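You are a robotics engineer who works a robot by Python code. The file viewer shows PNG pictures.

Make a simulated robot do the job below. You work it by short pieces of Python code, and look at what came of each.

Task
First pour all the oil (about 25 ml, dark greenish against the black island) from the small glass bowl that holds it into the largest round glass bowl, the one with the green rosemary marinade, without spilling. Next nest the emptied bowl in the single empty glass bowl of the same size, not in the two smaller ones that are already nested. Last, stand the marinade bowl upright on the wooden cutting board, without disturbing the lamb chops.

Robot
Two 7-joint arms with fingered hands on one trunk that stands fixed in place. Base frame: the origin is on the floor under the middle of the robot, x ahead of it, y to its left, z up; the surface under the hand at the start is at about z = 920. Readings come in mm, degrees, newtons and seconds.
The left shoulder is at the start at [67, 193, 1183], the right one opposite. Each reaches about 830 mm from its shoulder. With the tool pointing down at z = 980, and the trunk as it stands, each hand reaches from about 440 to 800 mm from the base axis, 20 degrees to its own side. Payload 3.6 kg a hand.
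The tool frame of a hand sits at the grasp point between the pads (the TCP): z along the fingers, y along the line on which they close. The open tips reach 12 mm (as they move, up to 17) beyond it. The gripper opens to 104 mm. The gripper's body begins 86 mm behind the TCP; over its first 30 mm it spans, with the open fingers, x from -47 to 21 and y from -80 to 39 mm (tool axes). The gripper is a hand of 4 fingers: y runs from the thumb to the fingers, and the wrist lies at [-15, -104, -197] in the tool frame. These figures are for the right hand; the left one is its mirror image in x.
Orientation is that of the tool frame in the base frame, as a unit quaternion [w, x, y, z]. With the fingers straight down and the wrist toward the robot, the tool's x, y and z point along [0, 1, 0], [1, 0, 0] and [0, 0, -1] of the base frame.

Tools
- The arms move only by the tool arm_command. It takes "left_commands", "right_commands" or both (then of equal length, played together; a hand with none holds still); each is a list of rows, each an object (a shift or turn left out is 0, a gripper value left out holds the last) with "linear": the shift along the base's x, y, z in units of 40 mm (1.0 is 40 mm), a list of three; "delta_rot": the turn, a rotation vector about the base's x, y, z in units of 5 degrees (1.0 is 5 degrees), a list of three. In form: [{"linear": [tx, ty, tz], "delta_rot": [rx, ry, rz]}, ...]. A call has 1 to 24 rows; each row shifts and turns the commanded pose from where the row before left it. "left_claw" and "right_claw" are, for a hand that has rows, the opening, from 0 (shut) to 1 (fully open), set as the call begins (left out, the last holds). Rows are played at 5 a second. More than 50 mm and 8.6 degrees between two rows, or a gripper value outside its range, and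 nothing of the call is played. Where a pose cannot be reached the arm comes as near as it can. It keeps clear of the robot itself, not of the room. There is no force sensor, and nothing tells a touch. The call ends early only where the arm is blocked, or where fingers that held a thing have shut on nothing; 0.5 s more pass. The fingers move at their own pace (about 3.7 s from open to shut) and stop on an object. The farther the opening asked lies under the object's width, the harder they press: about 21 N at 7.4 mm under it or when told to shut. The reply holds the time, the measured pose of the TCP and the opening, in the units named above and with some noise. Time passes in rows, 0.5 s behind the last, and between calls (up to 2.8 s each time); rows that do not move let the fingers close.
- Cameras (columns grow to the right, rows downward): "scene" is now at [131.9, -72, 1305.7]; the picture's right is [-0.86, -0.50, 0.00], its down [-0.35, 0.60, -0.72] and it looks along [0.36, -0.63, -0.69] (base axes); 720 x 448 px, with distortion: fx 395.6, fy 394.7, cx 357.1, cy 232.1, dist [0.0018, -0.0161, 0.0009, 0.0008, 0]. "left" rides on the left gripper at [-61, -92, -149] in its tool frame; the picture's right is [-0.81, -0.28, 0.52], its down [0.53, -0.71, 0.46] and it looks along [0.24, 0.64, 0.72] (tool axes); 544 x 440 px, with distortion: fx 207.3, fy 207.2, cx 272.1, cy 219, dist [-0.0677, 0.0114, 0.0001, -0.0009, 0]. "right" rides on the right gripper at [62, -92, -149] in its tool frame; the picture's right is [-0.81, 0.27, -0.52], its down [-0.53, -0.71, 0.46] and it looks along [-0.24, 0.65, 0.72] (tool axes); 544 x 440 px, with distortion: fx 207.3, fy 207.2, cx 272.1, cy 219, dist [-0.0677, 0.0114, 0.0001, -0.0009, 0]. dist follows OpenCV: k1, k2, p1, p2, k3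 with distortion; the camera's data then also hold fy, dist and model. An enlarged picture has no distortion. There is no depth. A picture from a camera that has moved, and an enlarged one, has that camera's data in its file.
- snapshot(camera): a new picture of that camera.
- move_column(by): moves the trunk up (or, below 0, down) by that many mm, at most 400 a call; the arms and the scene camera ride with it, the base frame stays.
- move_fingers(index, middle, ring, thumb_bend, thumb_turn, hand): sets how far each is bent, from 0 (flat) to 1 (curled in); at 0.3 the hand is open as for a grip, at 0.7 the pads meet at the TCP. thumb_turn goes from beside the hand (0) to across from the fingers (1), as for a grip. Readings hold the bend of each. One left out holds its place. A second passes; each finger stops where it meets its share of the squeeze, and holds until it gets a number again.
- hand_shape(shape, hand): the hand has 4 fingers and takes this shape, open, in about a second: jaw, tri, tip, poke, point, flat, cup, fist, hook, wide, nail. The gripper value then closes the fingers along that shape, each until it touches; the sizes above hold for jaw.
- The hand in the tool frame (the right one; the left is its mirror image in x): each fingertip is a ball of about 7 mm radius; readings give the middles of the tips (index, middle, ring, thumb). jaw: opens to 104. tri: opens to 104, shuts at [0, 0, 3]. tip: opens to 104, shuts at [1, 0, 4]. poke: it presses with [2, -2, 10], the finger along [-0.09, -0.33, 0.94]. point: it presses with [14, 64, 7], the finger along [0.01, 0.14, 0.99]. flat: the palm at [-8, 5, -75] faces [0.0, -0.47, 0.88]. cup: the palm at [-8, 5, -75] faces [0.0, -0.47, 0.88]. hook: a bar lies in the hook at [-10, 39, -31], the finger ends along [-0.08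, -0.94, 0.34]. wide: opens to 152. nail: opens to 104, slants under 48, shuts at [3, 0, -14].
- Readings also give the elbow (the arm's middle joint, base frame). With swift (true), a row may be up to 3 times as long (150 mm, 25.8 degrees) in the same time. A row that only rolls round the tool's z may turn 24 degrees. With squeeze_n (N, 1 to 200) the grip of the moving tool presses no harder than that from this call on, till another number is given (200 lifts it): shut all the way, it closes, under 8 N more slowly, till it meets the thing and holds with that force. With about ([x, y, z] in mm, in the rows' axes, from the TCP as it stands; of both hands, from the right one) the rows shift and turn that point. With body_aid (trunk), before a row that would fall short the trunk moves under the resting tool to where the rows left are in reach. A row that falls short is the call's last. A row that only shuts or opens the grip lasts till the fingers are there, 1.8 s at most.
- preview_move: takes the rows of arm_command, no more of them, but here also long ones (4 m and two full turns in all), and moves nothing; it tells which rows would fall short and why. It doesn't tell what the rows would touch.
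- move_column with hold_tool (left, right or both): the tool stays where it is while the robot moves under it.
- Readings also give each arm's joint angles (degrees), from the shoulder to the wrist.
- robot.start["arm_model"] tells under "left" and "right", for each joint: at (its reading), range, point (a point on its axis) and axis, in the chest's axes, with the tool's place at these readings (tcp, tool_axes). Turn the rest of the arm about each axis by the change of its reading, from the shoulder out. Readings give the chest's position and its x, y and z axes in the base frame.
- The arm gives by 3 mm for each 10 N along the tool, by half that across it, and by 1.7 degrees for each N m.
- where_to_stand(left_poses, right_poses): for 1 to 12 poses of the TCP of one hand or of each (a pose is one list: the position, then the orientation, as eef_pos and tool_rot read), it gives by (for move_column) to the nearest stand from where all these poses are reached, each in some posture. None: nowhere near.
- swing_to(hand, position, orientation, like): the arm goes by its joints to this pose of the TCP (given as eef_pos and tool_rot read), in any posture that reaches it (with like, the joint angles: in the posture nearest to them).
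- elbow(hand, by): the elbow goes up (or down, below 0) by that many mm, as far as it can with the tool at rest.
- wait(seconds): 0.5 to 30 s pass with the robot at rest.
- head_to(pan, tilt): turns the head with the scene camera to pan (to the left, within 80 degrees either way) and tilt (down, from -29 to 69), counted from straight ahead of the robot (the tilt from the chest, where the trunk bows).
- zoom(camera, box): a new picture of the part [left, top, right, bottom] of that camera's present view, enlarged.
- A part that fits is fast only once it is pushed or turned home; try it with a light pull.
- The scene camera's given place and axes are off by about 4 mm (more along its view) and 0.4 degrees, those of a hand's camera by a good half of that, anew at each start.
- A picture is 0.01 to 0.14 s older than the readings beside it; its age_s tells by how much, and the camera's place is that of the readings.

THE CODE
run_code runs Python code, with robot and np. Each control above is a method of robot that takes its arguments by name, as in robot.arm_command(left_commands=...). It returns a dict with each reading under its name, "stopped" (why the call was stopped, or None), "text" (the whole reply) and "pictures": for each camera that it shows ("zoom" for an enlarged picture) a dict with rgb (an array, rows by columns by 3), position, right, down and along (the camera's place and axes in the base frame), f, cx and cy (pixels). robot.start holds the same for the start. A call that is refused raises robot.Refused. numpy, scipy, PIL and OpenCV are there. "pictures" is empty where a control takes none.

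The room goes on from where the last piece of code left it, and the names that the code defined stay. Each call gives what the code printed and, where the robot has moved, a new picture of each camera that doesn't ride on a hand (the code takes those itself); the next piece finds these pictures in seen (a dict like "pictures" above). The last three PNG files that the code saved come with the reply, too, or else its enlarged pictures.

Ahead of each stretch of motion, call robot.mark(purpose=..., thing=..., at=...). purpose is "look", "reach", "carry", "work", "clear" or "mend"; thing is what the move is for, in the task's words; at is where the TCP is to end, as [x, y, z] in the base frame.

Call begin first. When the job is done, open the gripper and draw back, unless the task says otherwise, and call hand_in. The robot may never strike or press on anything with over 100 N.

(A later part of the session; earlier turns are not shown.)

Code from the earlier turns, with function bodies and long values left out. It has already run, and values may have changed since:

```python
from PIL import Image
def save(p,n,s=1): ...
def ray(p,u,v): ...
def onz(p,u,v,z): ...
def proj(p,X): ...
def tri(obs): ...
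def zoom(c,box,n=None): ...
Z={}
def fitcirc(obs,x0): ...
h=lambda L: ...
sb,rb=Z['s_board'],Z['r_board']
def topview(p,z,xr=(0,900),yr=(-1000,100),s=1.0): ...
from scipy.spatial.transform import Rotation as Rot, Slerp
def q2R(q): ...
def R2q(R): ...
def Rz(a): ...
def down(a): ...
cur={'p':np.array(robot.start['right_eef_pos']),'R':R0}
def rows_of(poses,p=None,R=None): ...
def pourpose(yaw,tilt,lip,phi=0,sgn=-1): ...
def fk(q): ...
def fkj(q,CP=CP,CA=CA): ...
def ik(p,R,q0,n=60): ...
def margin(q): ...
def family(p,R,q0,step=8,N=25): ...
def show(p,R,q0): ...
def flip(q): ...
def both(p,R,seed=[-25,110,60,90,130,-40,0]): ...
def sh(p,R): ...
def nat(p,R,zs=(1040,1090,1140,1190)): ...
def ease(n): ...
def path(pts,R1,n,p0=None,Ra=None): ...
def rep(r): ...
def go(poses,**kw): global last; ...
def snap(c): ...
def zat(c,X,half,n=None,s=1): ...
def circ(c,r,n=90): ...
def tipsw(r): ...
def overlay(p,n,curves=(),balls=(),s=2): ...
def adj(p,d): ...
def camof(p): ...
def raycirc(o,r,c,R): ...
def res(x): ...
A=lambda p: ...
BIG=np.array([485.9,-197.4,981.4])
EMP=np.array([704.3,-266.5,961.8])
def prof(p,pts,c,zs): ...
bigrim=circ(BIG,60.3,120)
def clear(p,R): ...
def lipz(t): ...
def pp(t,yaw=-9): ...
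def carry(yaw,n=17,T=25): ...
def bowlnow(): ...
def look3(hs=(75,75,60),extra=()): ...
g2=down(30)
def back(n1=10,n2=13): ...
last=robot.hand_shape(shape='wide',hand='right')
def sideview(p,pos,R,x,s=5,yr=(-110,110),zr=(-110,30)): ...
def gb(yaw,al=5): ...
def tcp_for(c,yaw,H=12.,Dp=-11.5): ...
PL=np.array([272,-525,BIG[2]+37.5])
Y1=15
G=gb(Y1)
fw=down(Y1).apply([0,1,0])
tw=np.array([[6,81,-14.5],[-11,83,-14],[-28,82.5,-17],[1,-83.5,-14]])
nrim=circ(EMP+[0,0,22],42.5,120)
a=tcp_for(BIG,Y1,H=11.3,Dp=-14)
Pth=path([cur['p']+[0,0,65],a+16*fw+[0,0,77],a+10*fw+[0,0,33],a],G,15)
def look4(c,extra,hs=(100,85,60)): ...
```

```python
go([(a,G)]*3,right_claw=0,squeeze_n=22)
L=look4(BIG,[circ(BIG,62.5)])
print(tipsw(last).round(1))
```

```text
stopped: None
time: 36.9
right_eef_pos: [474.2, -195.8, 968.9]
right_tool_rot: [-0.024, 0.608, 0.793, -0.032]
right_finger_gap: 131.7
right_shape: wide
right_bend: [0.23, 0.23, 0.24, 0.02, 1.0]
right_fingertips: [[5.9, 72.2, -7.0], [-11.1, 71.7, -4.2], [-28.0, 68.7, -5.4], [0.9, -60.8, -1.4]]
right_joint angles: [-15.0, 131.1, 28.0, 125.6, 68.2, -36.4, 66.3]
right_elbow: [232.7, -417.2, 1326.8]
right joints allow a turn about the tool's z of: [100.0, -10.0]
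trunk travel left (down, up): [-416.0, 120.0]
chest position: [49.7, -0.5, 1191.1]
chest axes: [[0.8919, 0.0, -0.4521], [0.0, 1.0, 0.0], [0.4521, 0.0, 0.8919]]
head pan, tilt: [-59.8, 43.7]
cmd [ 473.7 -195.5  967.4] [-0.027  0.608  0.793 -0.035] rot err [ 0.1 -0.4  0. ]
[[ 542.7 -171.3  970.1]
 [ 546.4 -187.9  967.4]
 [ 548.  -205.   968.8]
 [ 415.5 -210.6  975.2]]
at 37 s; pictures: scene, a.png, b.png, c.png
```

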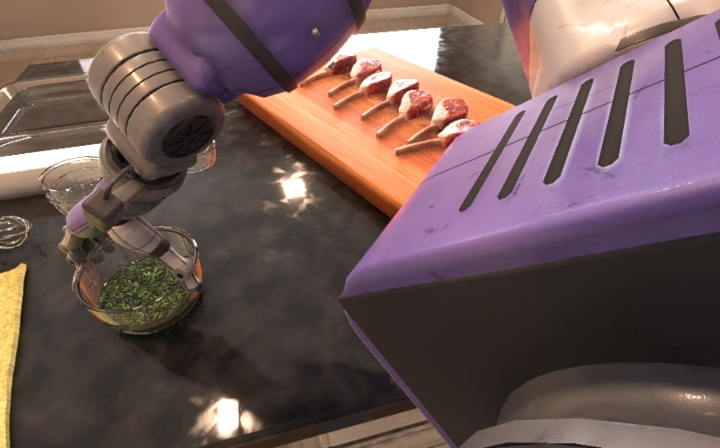

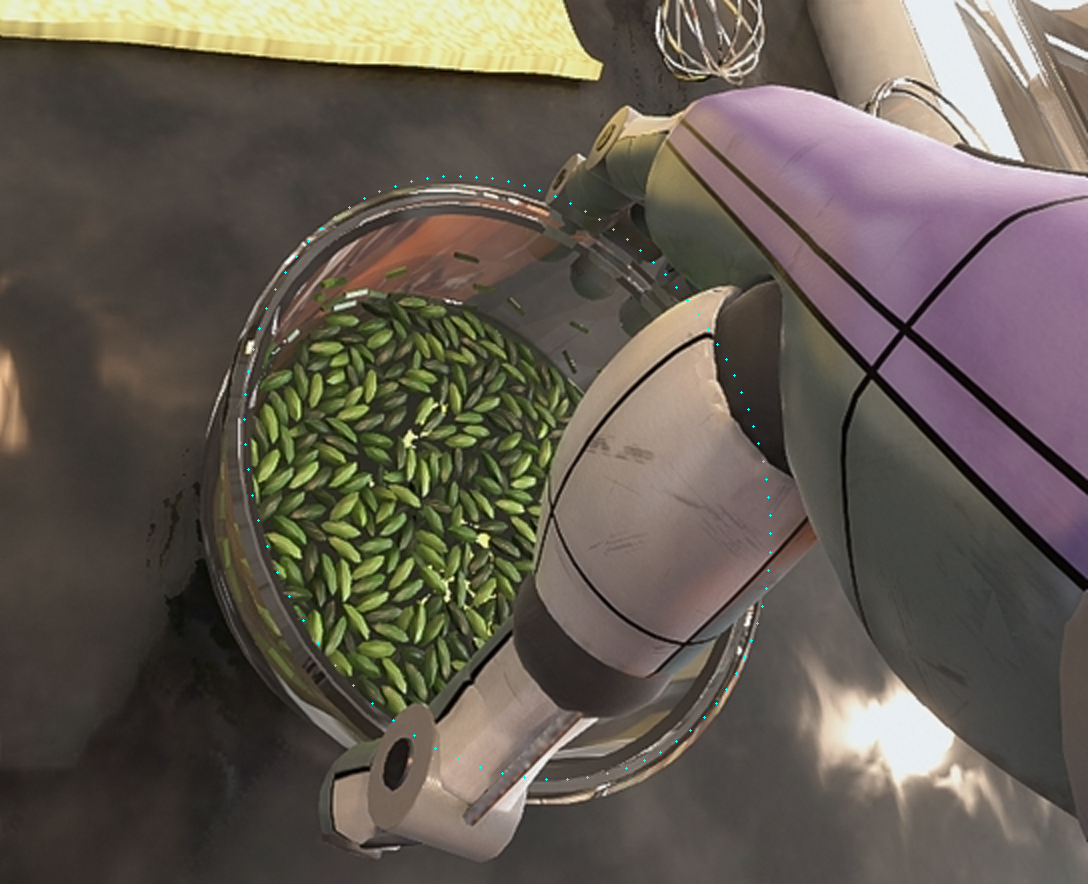

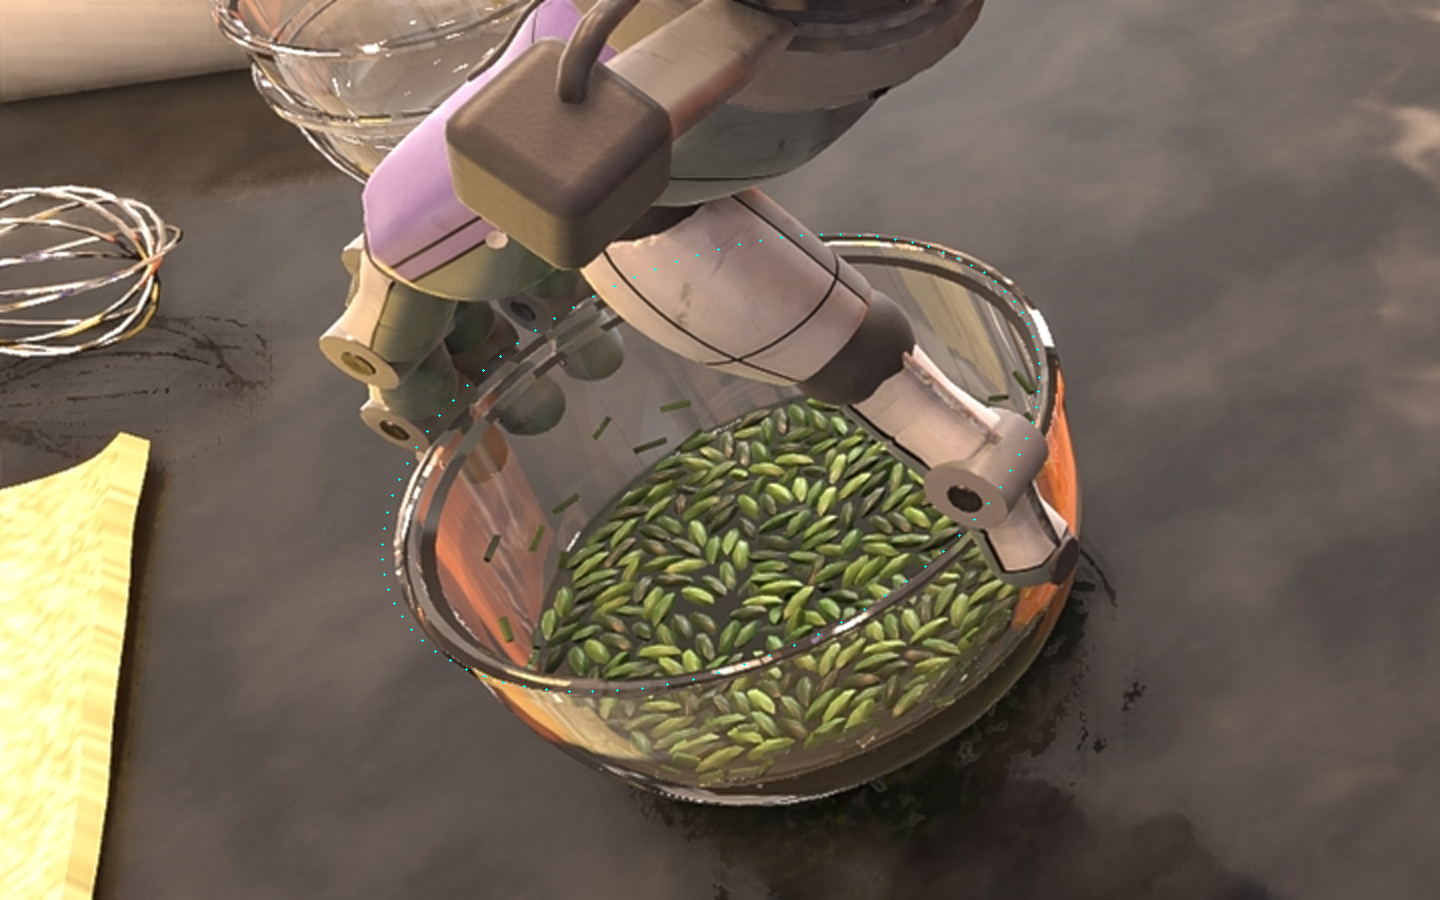

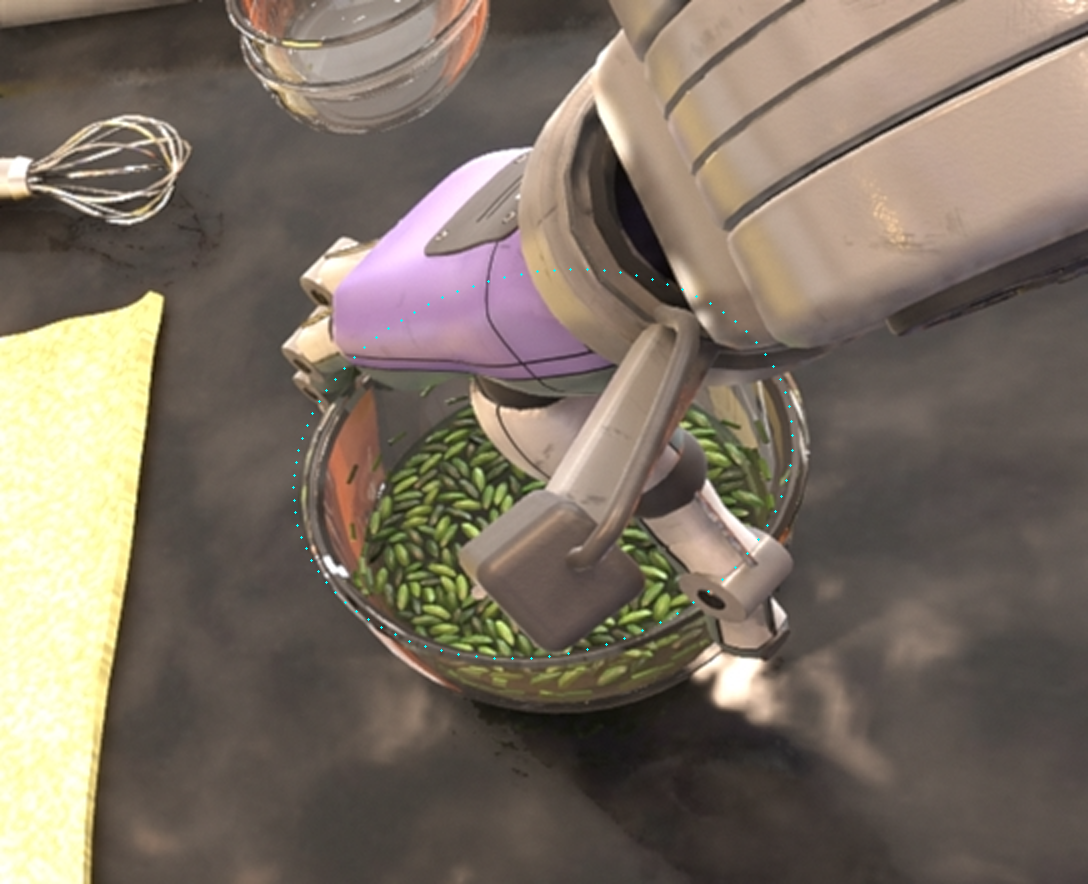

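```python
BIG2=np.array([481.8,-199.6,981.4])
cB=G.inv().apply(BIG2-a);print(cB)
Lb=L
robot.mark(purpose='carry',thing='marinade bowl onto the cutting board',at=[float(v) for v in PL-gb(-10).apply(cB)])
go(path([a+[0,0,22]],G,5))
c=cur['p']+G.apply(cB)
L=look4(c,[circ(c,62.5)])
```

```text
[ -6.06387873   5.52435877 -14.53679649]
stopped: None
time: 38.4
right_eef_pos: [472.4, -195.7, 992.0]
right_tool_rot: [-0.025, 0.609, 0.792, -0.034]
right_finger_gap: 129.8
right_shape: wide
right_bend: [0.24, 0.23, 0.25, 0.03, 1.0]
right_fingertips: [[6.2, 71.0, -6.7], [-10.5, 70.9, -3.9], [-28.0, 68.2, -6.4], [-0.3, -62.3, -1.1]]
right_joint angles: [-11.0, 131.7, 27.8, 125.3, 75.5, -37.2, 61.3]
right_elbow: [217.7, -417.1, 1339.3]
right joints allow a turn about the tool's z of: [70.0, -10.0]
trunk travel left (down, up): [-416.0, 120.0]
chest position: [49.8, -0.7, 1191.1]
chest axes: [[0.8919, 0.0001, -0.4523], [0.0, 1.0, 0.0001], [0.4523, -0.0001, 0.8919]]
head pan, tilt: [-59.8, 43.7]
cmd [ 473.7 -195.5  989.4] [-0.027  0.608  0.793 -0.035] rot err [-0.1 -0.2 -0.1]
at 38 s; pictures: scene, a.png, b.png, c.png
```

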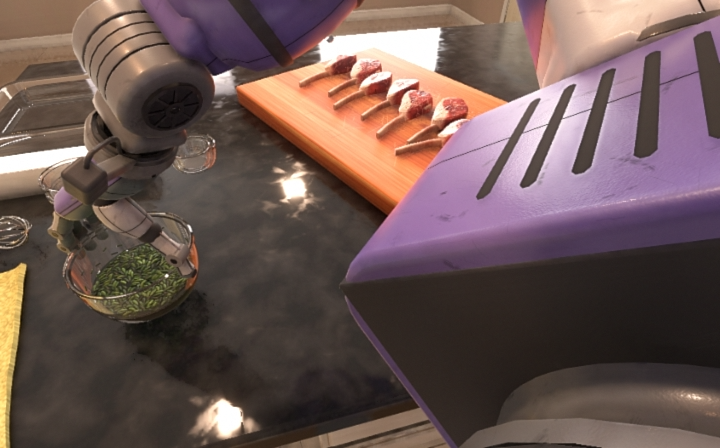

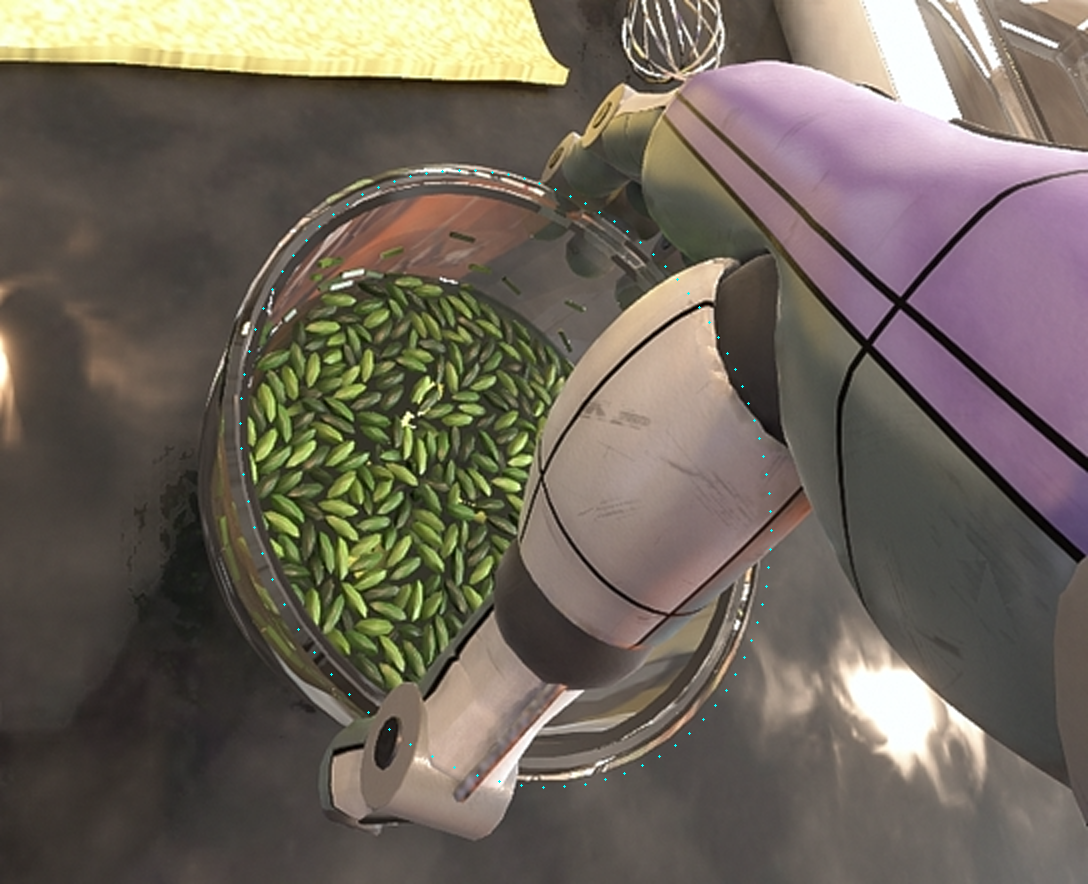

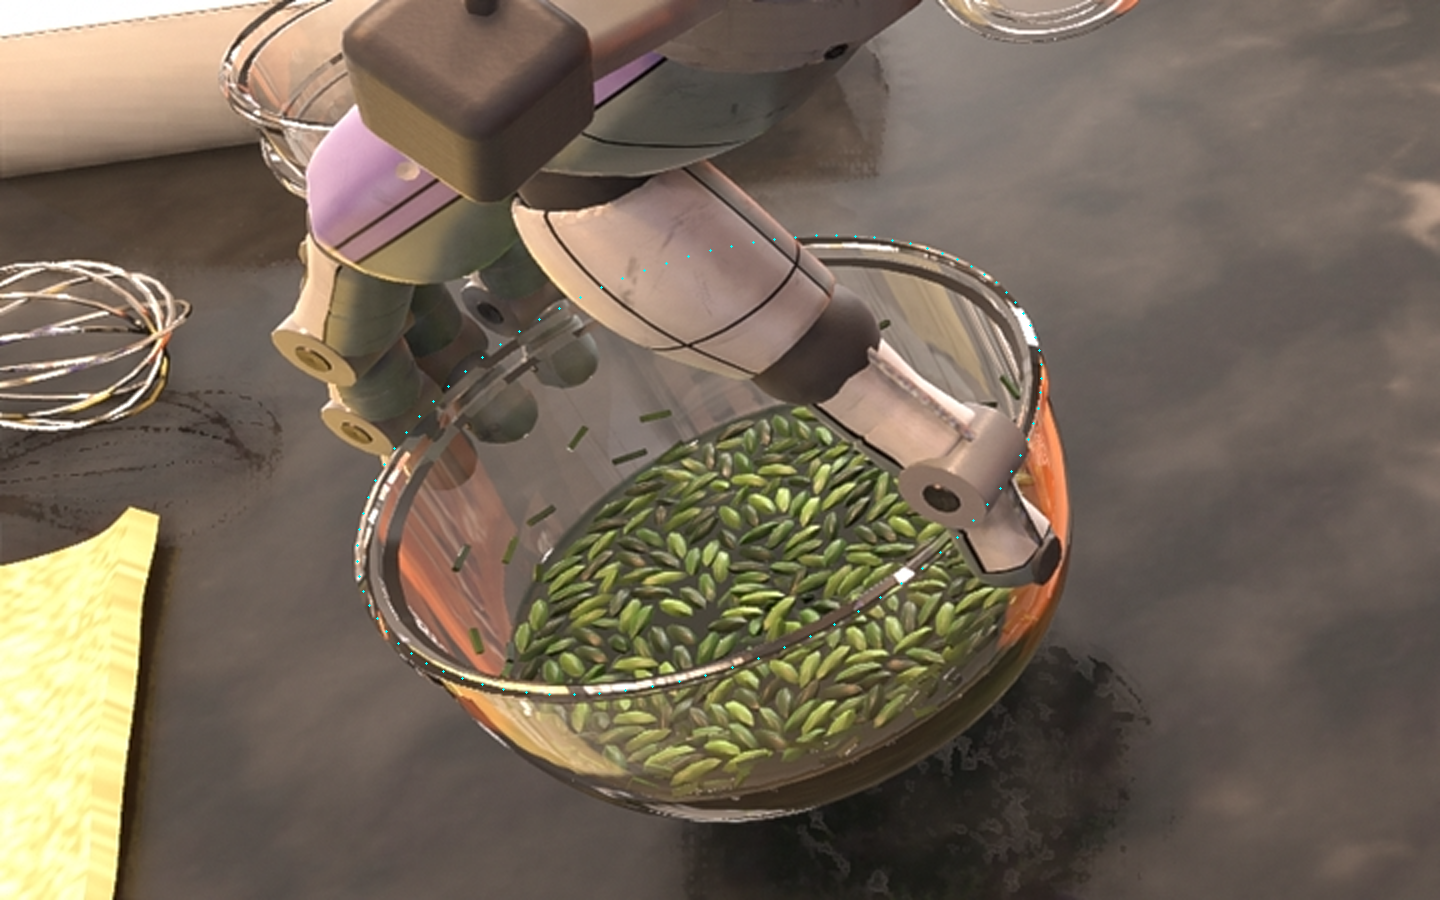

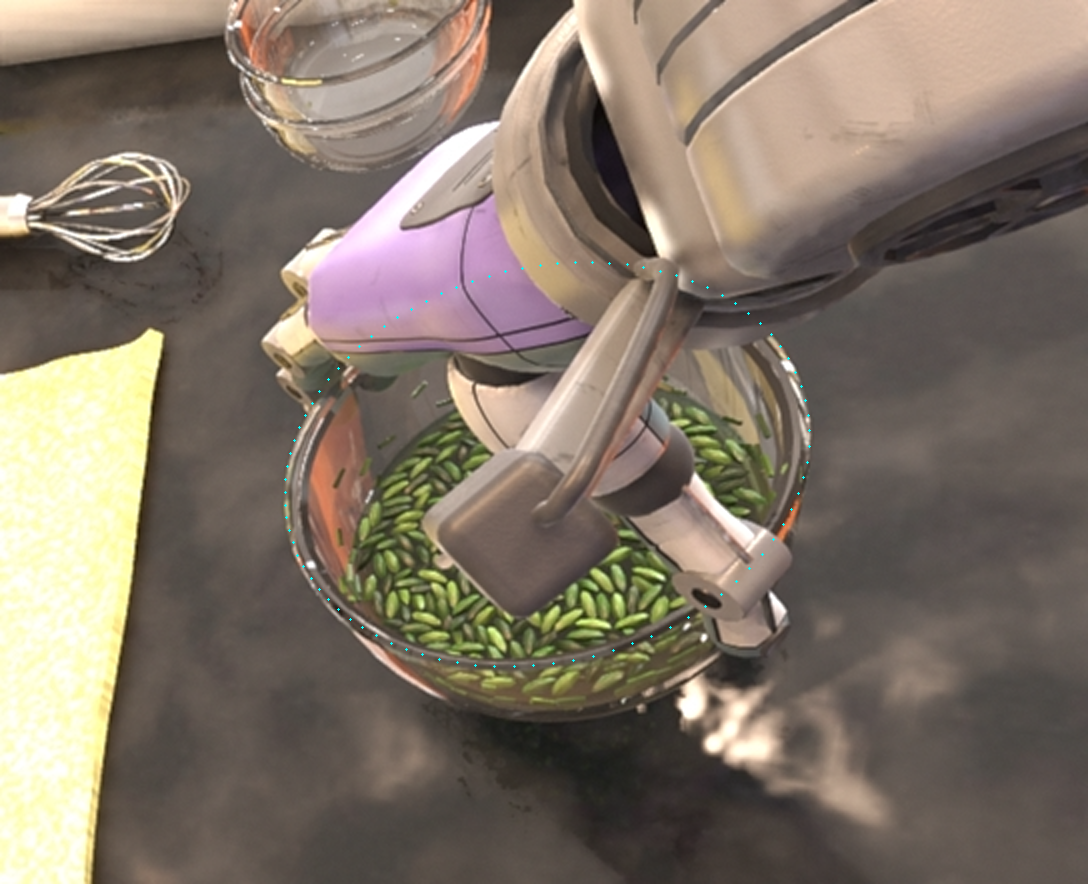

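```python
G2=gb(-10);b=PL-G2.apply(cB);hov=b+[0,0,25]
Pc=path([cur['p']+[-35,-70,48],hov+[45,65,10],hov],G2,20)
for (p,R),row in zip(Pc,rows_of(Pc)):
    c=p+R.apply(cB);print(c.round(),'bottom',round(c[2]-61.4),'to edge',round((c[:2]-[215,-425])@[.363,.932]-60),(p+R.apply([62,-92,-149])).round(),round(np.linalg.norm(row['linear'])*40))
pv=robot.preview_move(right_commands=rows_of(Pc+[(b,G2)]))['text'];print(pv);assert pv.startswith('every')
go(Pc)
c=cur['p']+G2.apply(cB)
pr=snap('right');overlay(A(pr),'a.png',[circ(c,62.5),circ([c[0],c[1],957.5],62.5)])
Image.fromarray(topview(A(pr),957.5,(50,500),(-800,-300),2)).save('b.png')
save(snap('left'),'c.png',2)
```

```text
[ 481. -201. 1004.] bottom 943 to edge 245 [ 381. -157. 1147.] 2
[ 479. -206. 1007.] bottom 946 to edge 240 [ 379. -161. 1150.] 6
[ 474. -214. 1012.] bottom 950 to edge 231 [ 375. -168. 1154.] 10
[ 468. -225. 1017.] bottom 956 to edge 218 [ 370. -177. 1159.] 14
[ 459. -241. 1023.] bottom 961 to edge 200 [ 362. -190. 1165.] 18
[ 448. -260. 1028.] bottom 967 to edge 178 [ 352. -207. 1171.] 23
[ 434. -282. 1034.] bottom 972 to edge 152 [ 340. -227. 1176.] 27
[ 417. -308. 1039.] bottom 977 to edge 123 [ 325. -249. 1181.] 30
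[ 400. -336. 1042.] bottom 981 to edge 90 [ 309. -274. 1185.] 33
[ 381. -364. 1045.] bottom 984 to edge 57 [ 292. -300. 1188.] 34
[ 362. -393. 1047.] bottom 986 to edge 23 [ 276. -326. 1190.] 34
[ 344. -420. 1048.] bottom 987 to edge -9 [ 260. -351. 1191.] 33
[ 327. -446. 1049.] bottom 987 to edge -39 [ 245. -373. 1191.] 30
[ 312. -468. 1048.] bottom 987 to edge -65 [ 232. -393. 1191.] 26
[ 299. -486. 1048.] bottom 986 to edge -86 [ 221. -409. 1190.] 22
[ 289. -501. 1047.] bottom 985 to edge -104 [ 213. -422. 1189.] 18
[ 281. -512. 1046.] bottom 984 to edge -117 [ 207. -432. 1188.] 13
[ 276. -519. 1045.] bottom 983 to edge -126 [ 203. -438. 1187.] 9
[ 273. -524. 1044.] bottom 983 to edge -131 [ 200. -442. 1187.] 5
[ 272. -525. 1044.] bottom 983 to edge -133 [ 200. -443. 1186.] 2
every row is in reach
right fingertips at the last pose, as now bent (base frame): [[337.0, -524.0, 1007.0], [334.0, -541.0, 1004.0], [328.0, -557.0, 1006.0], [205.0, -507.0, 1013.0]]
stopped: None
time: 42.9
right_eef_pos: [265.9, -517.7, 1030.0]
right_tool_rot: [-0.034, 0.765, 0.642, -0.03]
right_finger_gap: 128.8
right_shape: wide
right_bend: [0.23, 0.23, 0.25, 0.02, 1.0]
right_fingertips: [[6.3, 72.3, -7.0], [-10.5, 70.9, -3.9], [-27.7, 67.0, -4.9], [0.6, -61.9, -0.9]]
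right_joint angles: [79.1, 135.3, -67.9, 121.0, 111.4, -40.2, -3.3]
right_elbow: [-88.0, -434.0, 1315.7]
right joints allow a turn about the tool's z of: [200.0, -110.0]
trunk travel left (down, up): [-416.0, 120.0]
chest position: [49.0, -0.5, 1194.4]
chest axes: [[0.8926, 0.0001, -0.4508], [0.0, 1.0, 0.0002], [0.4508, -0.0002, 0.8926]]
head pan, tilt: [-59.8, 43.7]
cmd [ 266.4 -517.9 1029.9] [-0.033  0.765  0.642 -0.028] rot err [-0.1  0.2  0. ]
at 43 s; pictures: scene, a.png, b.png, c.png
```

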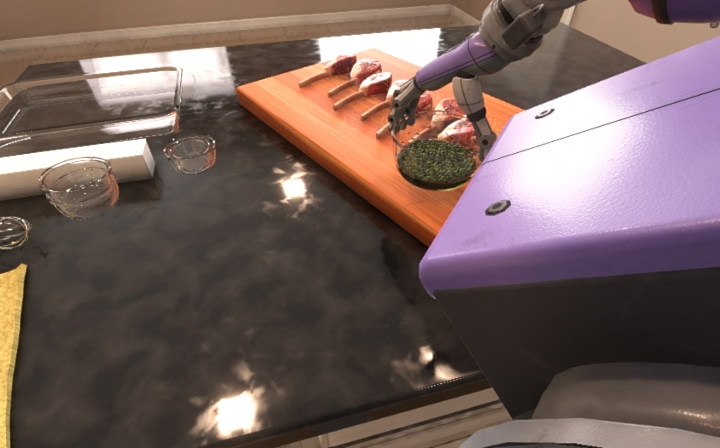

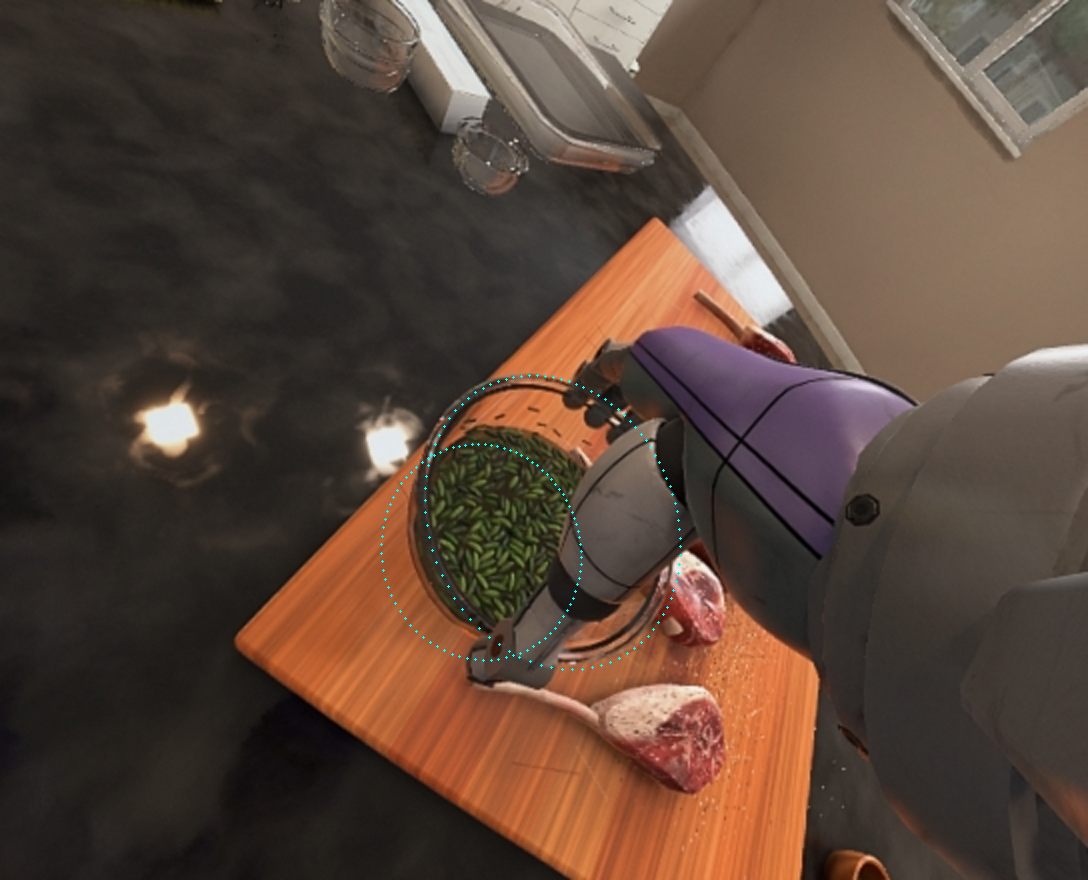

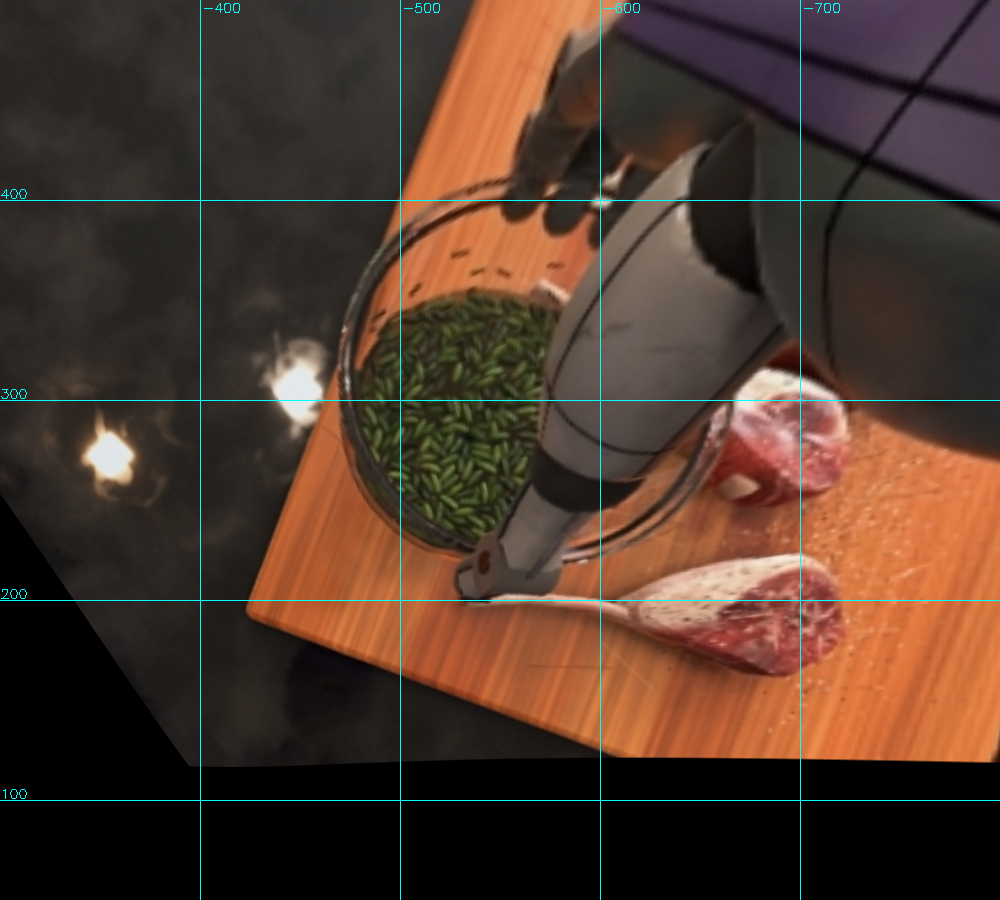

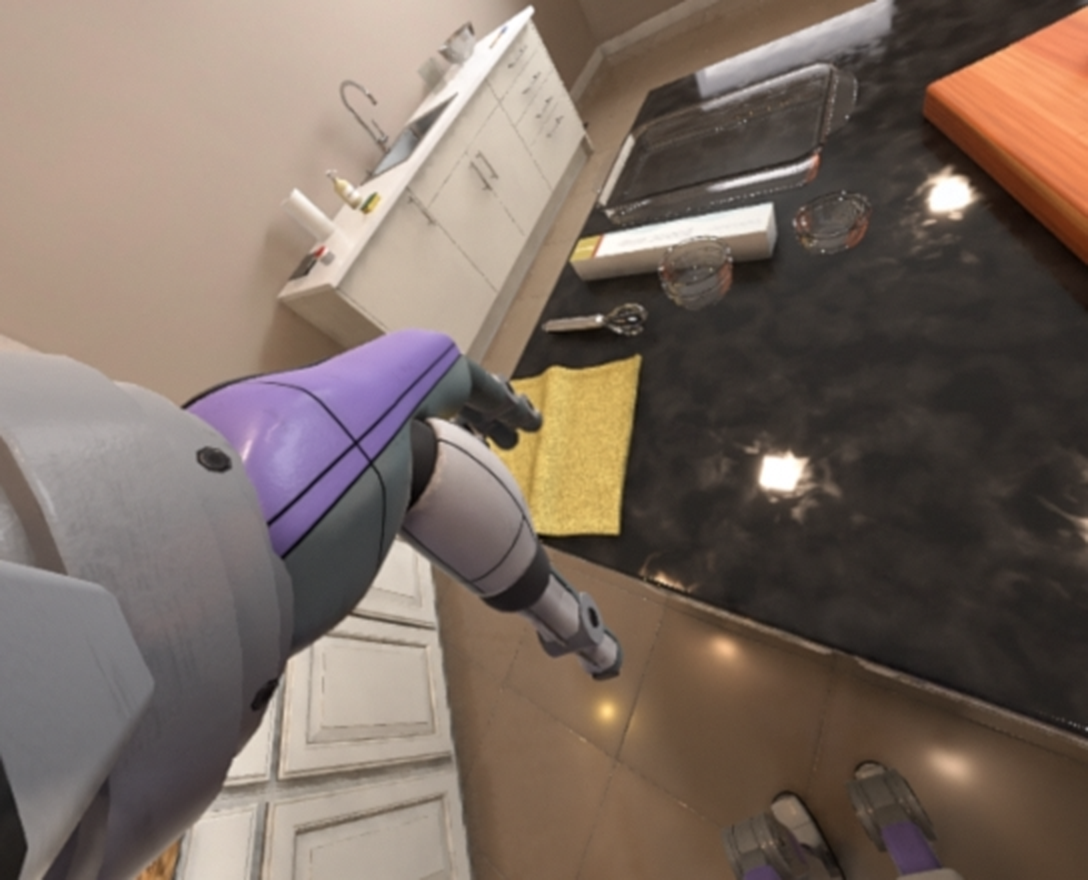

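```python
Z['r7']=zat('right',[245,-500,957],85,'a.png',2)
for X in ([286.4,-462.8,956.8],[266.5,-487,956.8],[195,-423,957]): print(proj(A(Z['r7']),X)*2+.5)
Z['s7']=zat('scene',[290,-510,980],70,'b.png',2)
```

```text
[[472.01274845 194.39362631]]
[[543.76617983 311.43984418]]
[[ 40.14571927 593.50259269]]
at 43 s; pictures: a.png, b.png
```

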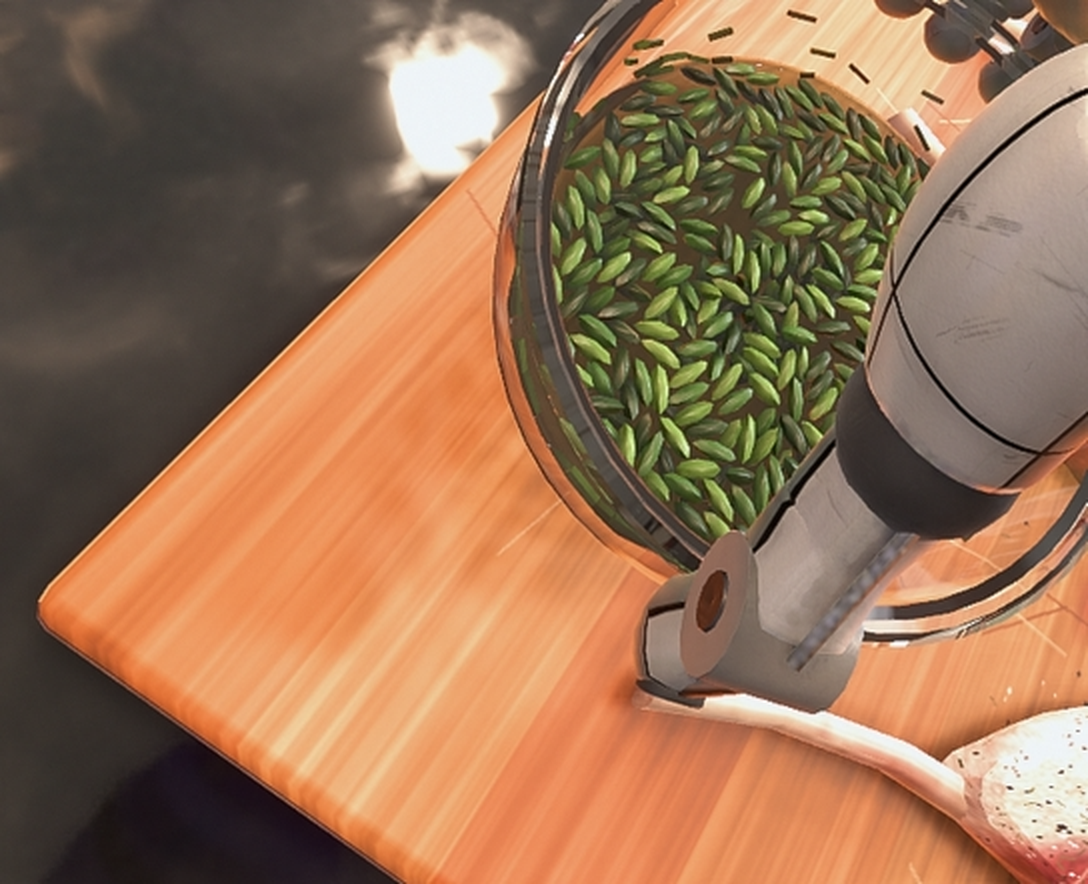

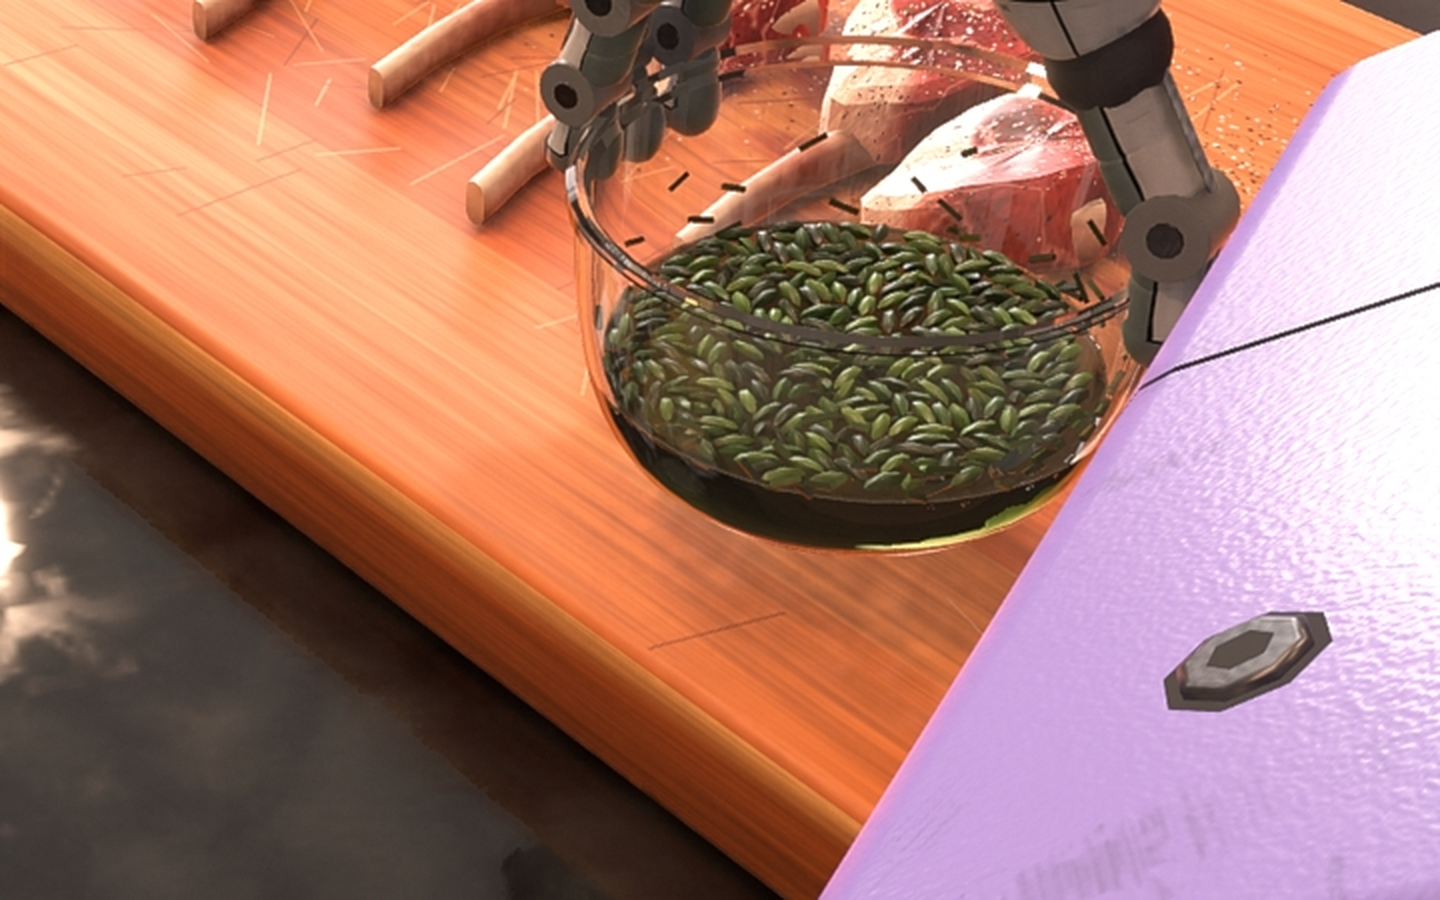

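```python
print(tri([(A(sb),779/2,686/2),(A(rb),260/2,635/2),(A(Z['r7']),467/2,189/2)]))
print('bone8',onz(A(Z['r7']),637/2,690/2,974),onz(A(Z['r7']),760/2,697/2,974),'bone7',onz(A(Z['r7']),890/2,120/2,974))
b2=np.array([279,-524,0])-G2.apply(cB);b2[2]=1005
robot.mark(purpose='carry',thing='marinade bowl onto the cutting board',at=[float(v) for v in b2])
go(path([b2+[0,0,20],b2+[0,0,6],b2],G2,7))
c=cur['p']+G2.apply(cB);c[2]=957.5+61.4
z=zat('right',c,100);overlay(A(z),'a.png',[circ(c,62.5)])
z=zat('scene',[290,-510,980],70);overlay(A(z),'b.png',[circ(c,62.5)])
```

```text
(array([ 286.40761641, -461.96810464,  957.72741564]), [0.6, 0.5, 0.6])
bone8 [ 199.36083073 -524.267116    974.        ] [ 202.5669519  -550.25402855  974.        ] bone7 [ 341.86157244 -556.73894074  974.        ]
stopped: None
time: 44.7
right_eef_pos: [272.0, -516.3, 1008.1]
right_tool_rot: [-0.031, 0.766, 0.642, -0.029]
right_finger_gap: 128.8
right_shape: wide
right_bend: [0.23, 0.23, 0.25, 0.02, 1.0]
right_fingertips: [[6.4, 71.1, -6.4], [-9.9, 71.5, -3.6], [-26.9, 67.8, -5.5], [0.4, -61.5, -0.8]]
right_joint angles: [77.5, 133.2, -70.5, 121.4, 107.7, -35.7, -0.8]
right_elbow: [-76.6, -437.6, 1314.5]
right joints allow a turn about the tool's z of: [10.0, -120.0]
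trunk travel left (down, up): [-416.0, 120.0]
chest position: [48.7, -0.2, 1194.5]
chest axes: [[0.8928, -0.0001, -0.4505], [0.0, 1.0, -0.0001], [0.4505, 0.0001, 0.8928]]
head pan, tilt: [-59.8, 43.7]
cmd [ 273.4 -516.9 1005. ] [-0.033  0.765  0.642 -0.028] rot err [-0.3 -0.1 -0.1]
at 45 s; pictures: scene, a.png, b.png
```

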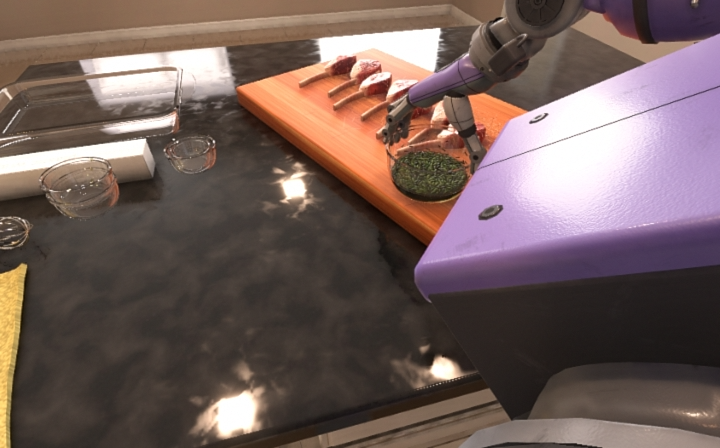

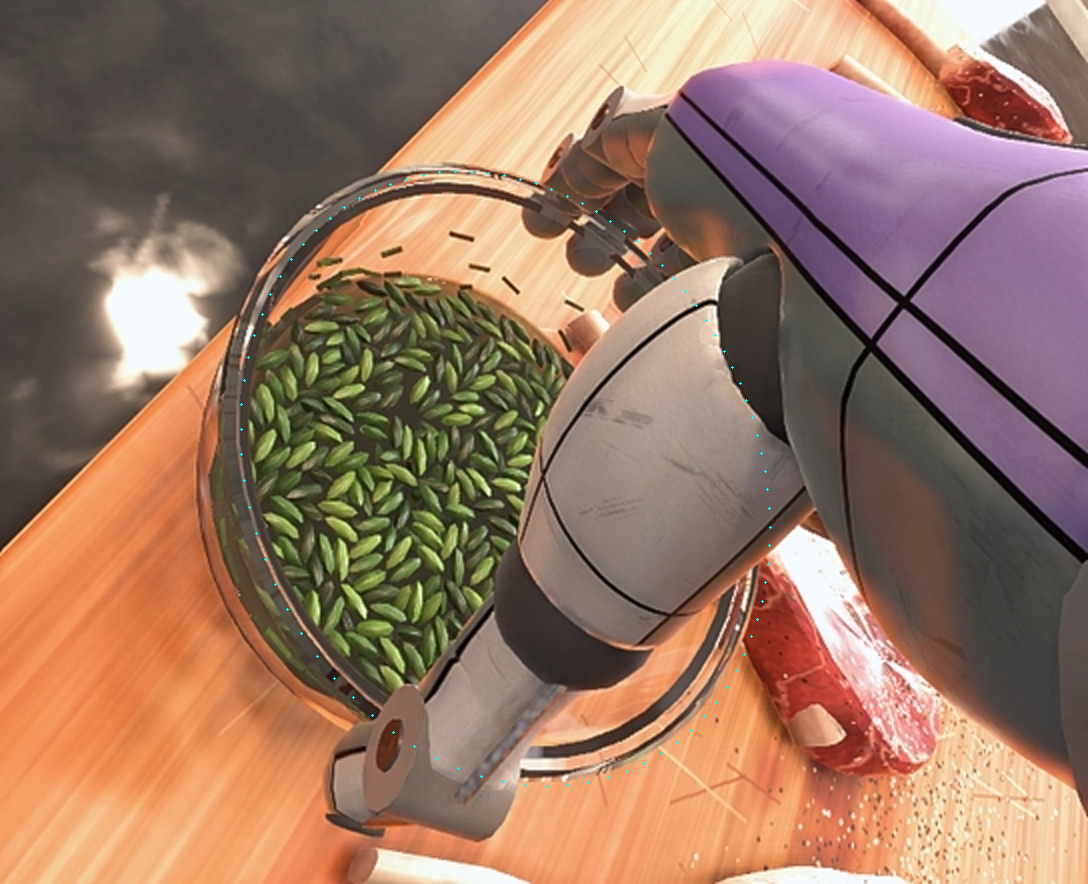

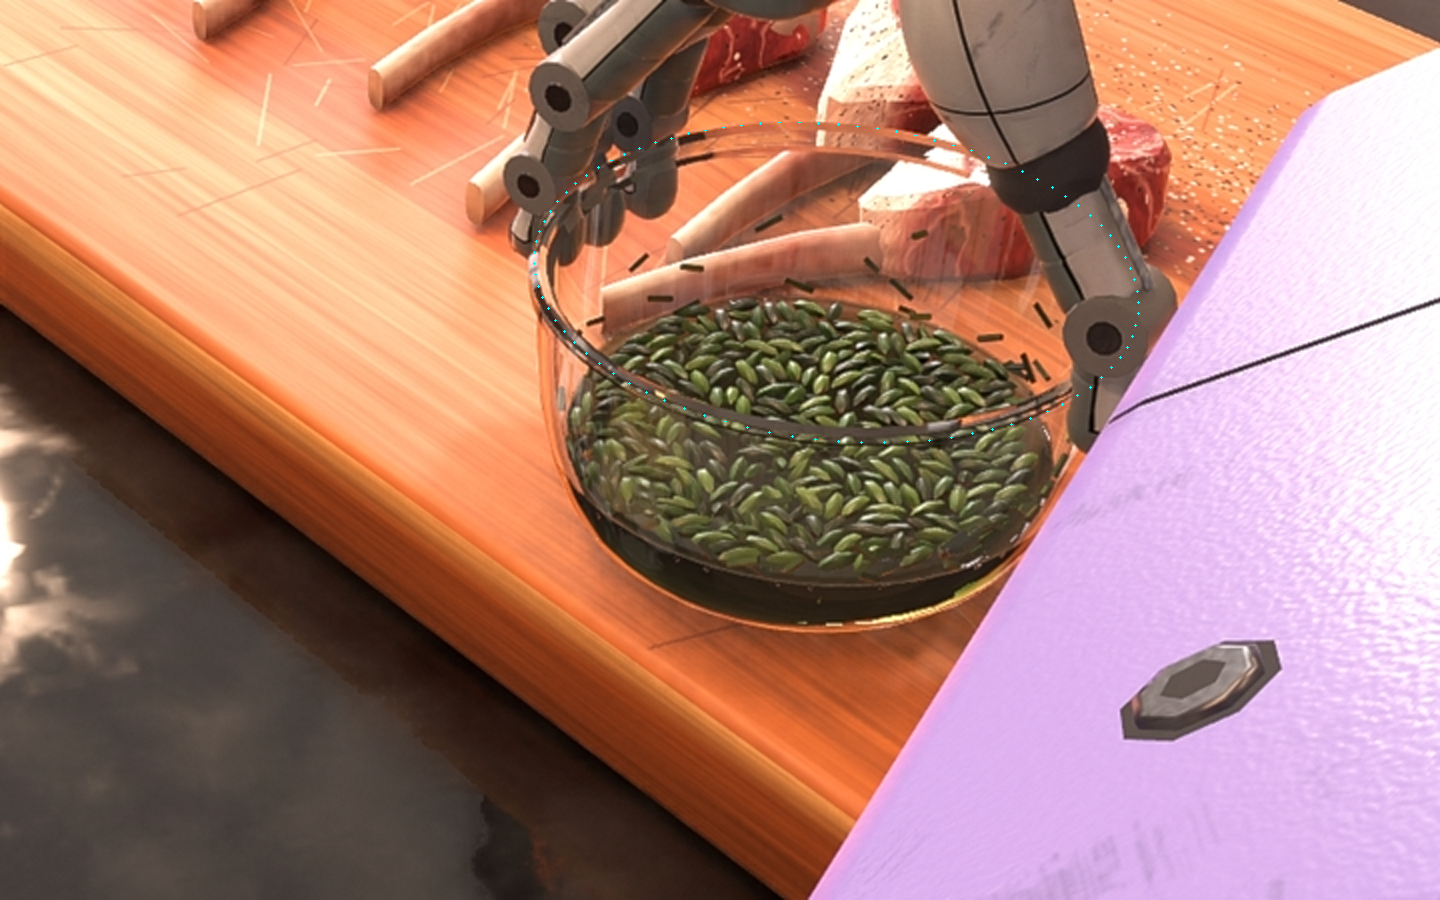

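```python
end=b2+[45,25,135]
Pw=path([b2+[5,0,60],b2+[15,5,110],end],G2,8)
pv=robot.preview_move(right_commands=rows_of(Pw))['text'];print(pv);assert pv.startswith('every')
robot.mark(purpose='clear',thing='marinade bowl',at=[float(v) for v in end])
go([(b2,G2)],right_claw=1)
if last['right_finger_gap']>143:
    go(Pw)
pr=snap('right');save(pr,'a.png',2)
Z['s8']=zoom('scene',[220,30,560,260]);save(Z['s8'],'b.png',2)
Z['s9']=zoom('scene',[0,110,330,350]);save(Z['s9'],'c.png',2)
```

```text
every row is in reach
right fingertips at the last pose, as now bent (base frame): [[389.0, -498.0, 1141.0], [386.0, -514.0, 1139.0], [380.0, -530.0, 1140.0], [257.0, -481.0, 1148.0]]
stopped: None
time: 46.0
right_eef_pos: [272.3, -516.3, 1005.6]
right_tool_rot: [-0.031, 0.766, 0.642, -0.029]
right_finger_gap: 151.7
right_shape: wide
right_bend: [0.15, 0.16, 0.13, 0.0, 1.0]
right_fingertips: [[6.0, 82.0, -13.7], [-11.4, 82.4, -14.0], [-27.1, 82.8, -16.7], [0.5, -83.1, -15.0]]
right_joint angles: [77.4, 133.1, -70.8, 121.5, 107.5, -35.4, -0.7]
right_elbow: [-76.6, -437.6, 1314.5]
right joints allow a turn about the tool's z of: [10.0, -120.0]
trunk travel left (down, up): [-416.0, 120.0]
chest position: [48.9, -0.3, 1194.4]
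chest axes: [[0.8926, 0.0, -0.4508], [0.0, 1.0, 0.0], [0.4508, 0.0, 0.8926]]
head pan, tilt: [-59.8, 43.7]
cmd [ 273.4 -516.9 1005. ] [-0.033  0.765  0.642 -0.028] rot err [-0.3 -0.1 -0.1]
stopped: None
time: 48.0
right_eef_pos: [317.1, -491.5, 1141.7]
right_tool_rot: [-0.031, 0.766, 0.642, -0.03]
right_finger_gap: 151.7
right_shape: wide
right_bend: [0.15, 0.16, 0.13, 0.0, 1.0]
right_fingertips: [[6.0, 82.0, -13.7], [-11.4, 82.4, -14.0], [-27.4, 84.4, -16.7], [0.1, -83.2, -14.8]]
right_joint angles: [70.8, 132.7, -40.9, 114.0, 118.6, -56.1, 4.6]
right_elbow: [-56.3, -434.8, 1341.6]
right joints allow a turn about the tool's z of: [190.0, -80.0]
trunk travel left (down, up): [-416.0, 120.0]
chest position: [49.0, -0.3, 1194.4]
chest axes: [[0.8926, 0.0, -0.4508], [0.0, 1.0, 0.0], [0.4508, 0.0, 0.8926]]
head pan, tilt: [-59.8, 43.7]
cmd [ 318.4 -491.9 1140. ] [-0.033  0.765  0.642 -0.028] rot err [-0.4 -0.  -0.1]
at 48 s; pictures: scene, a.png, b.png, c.png
```

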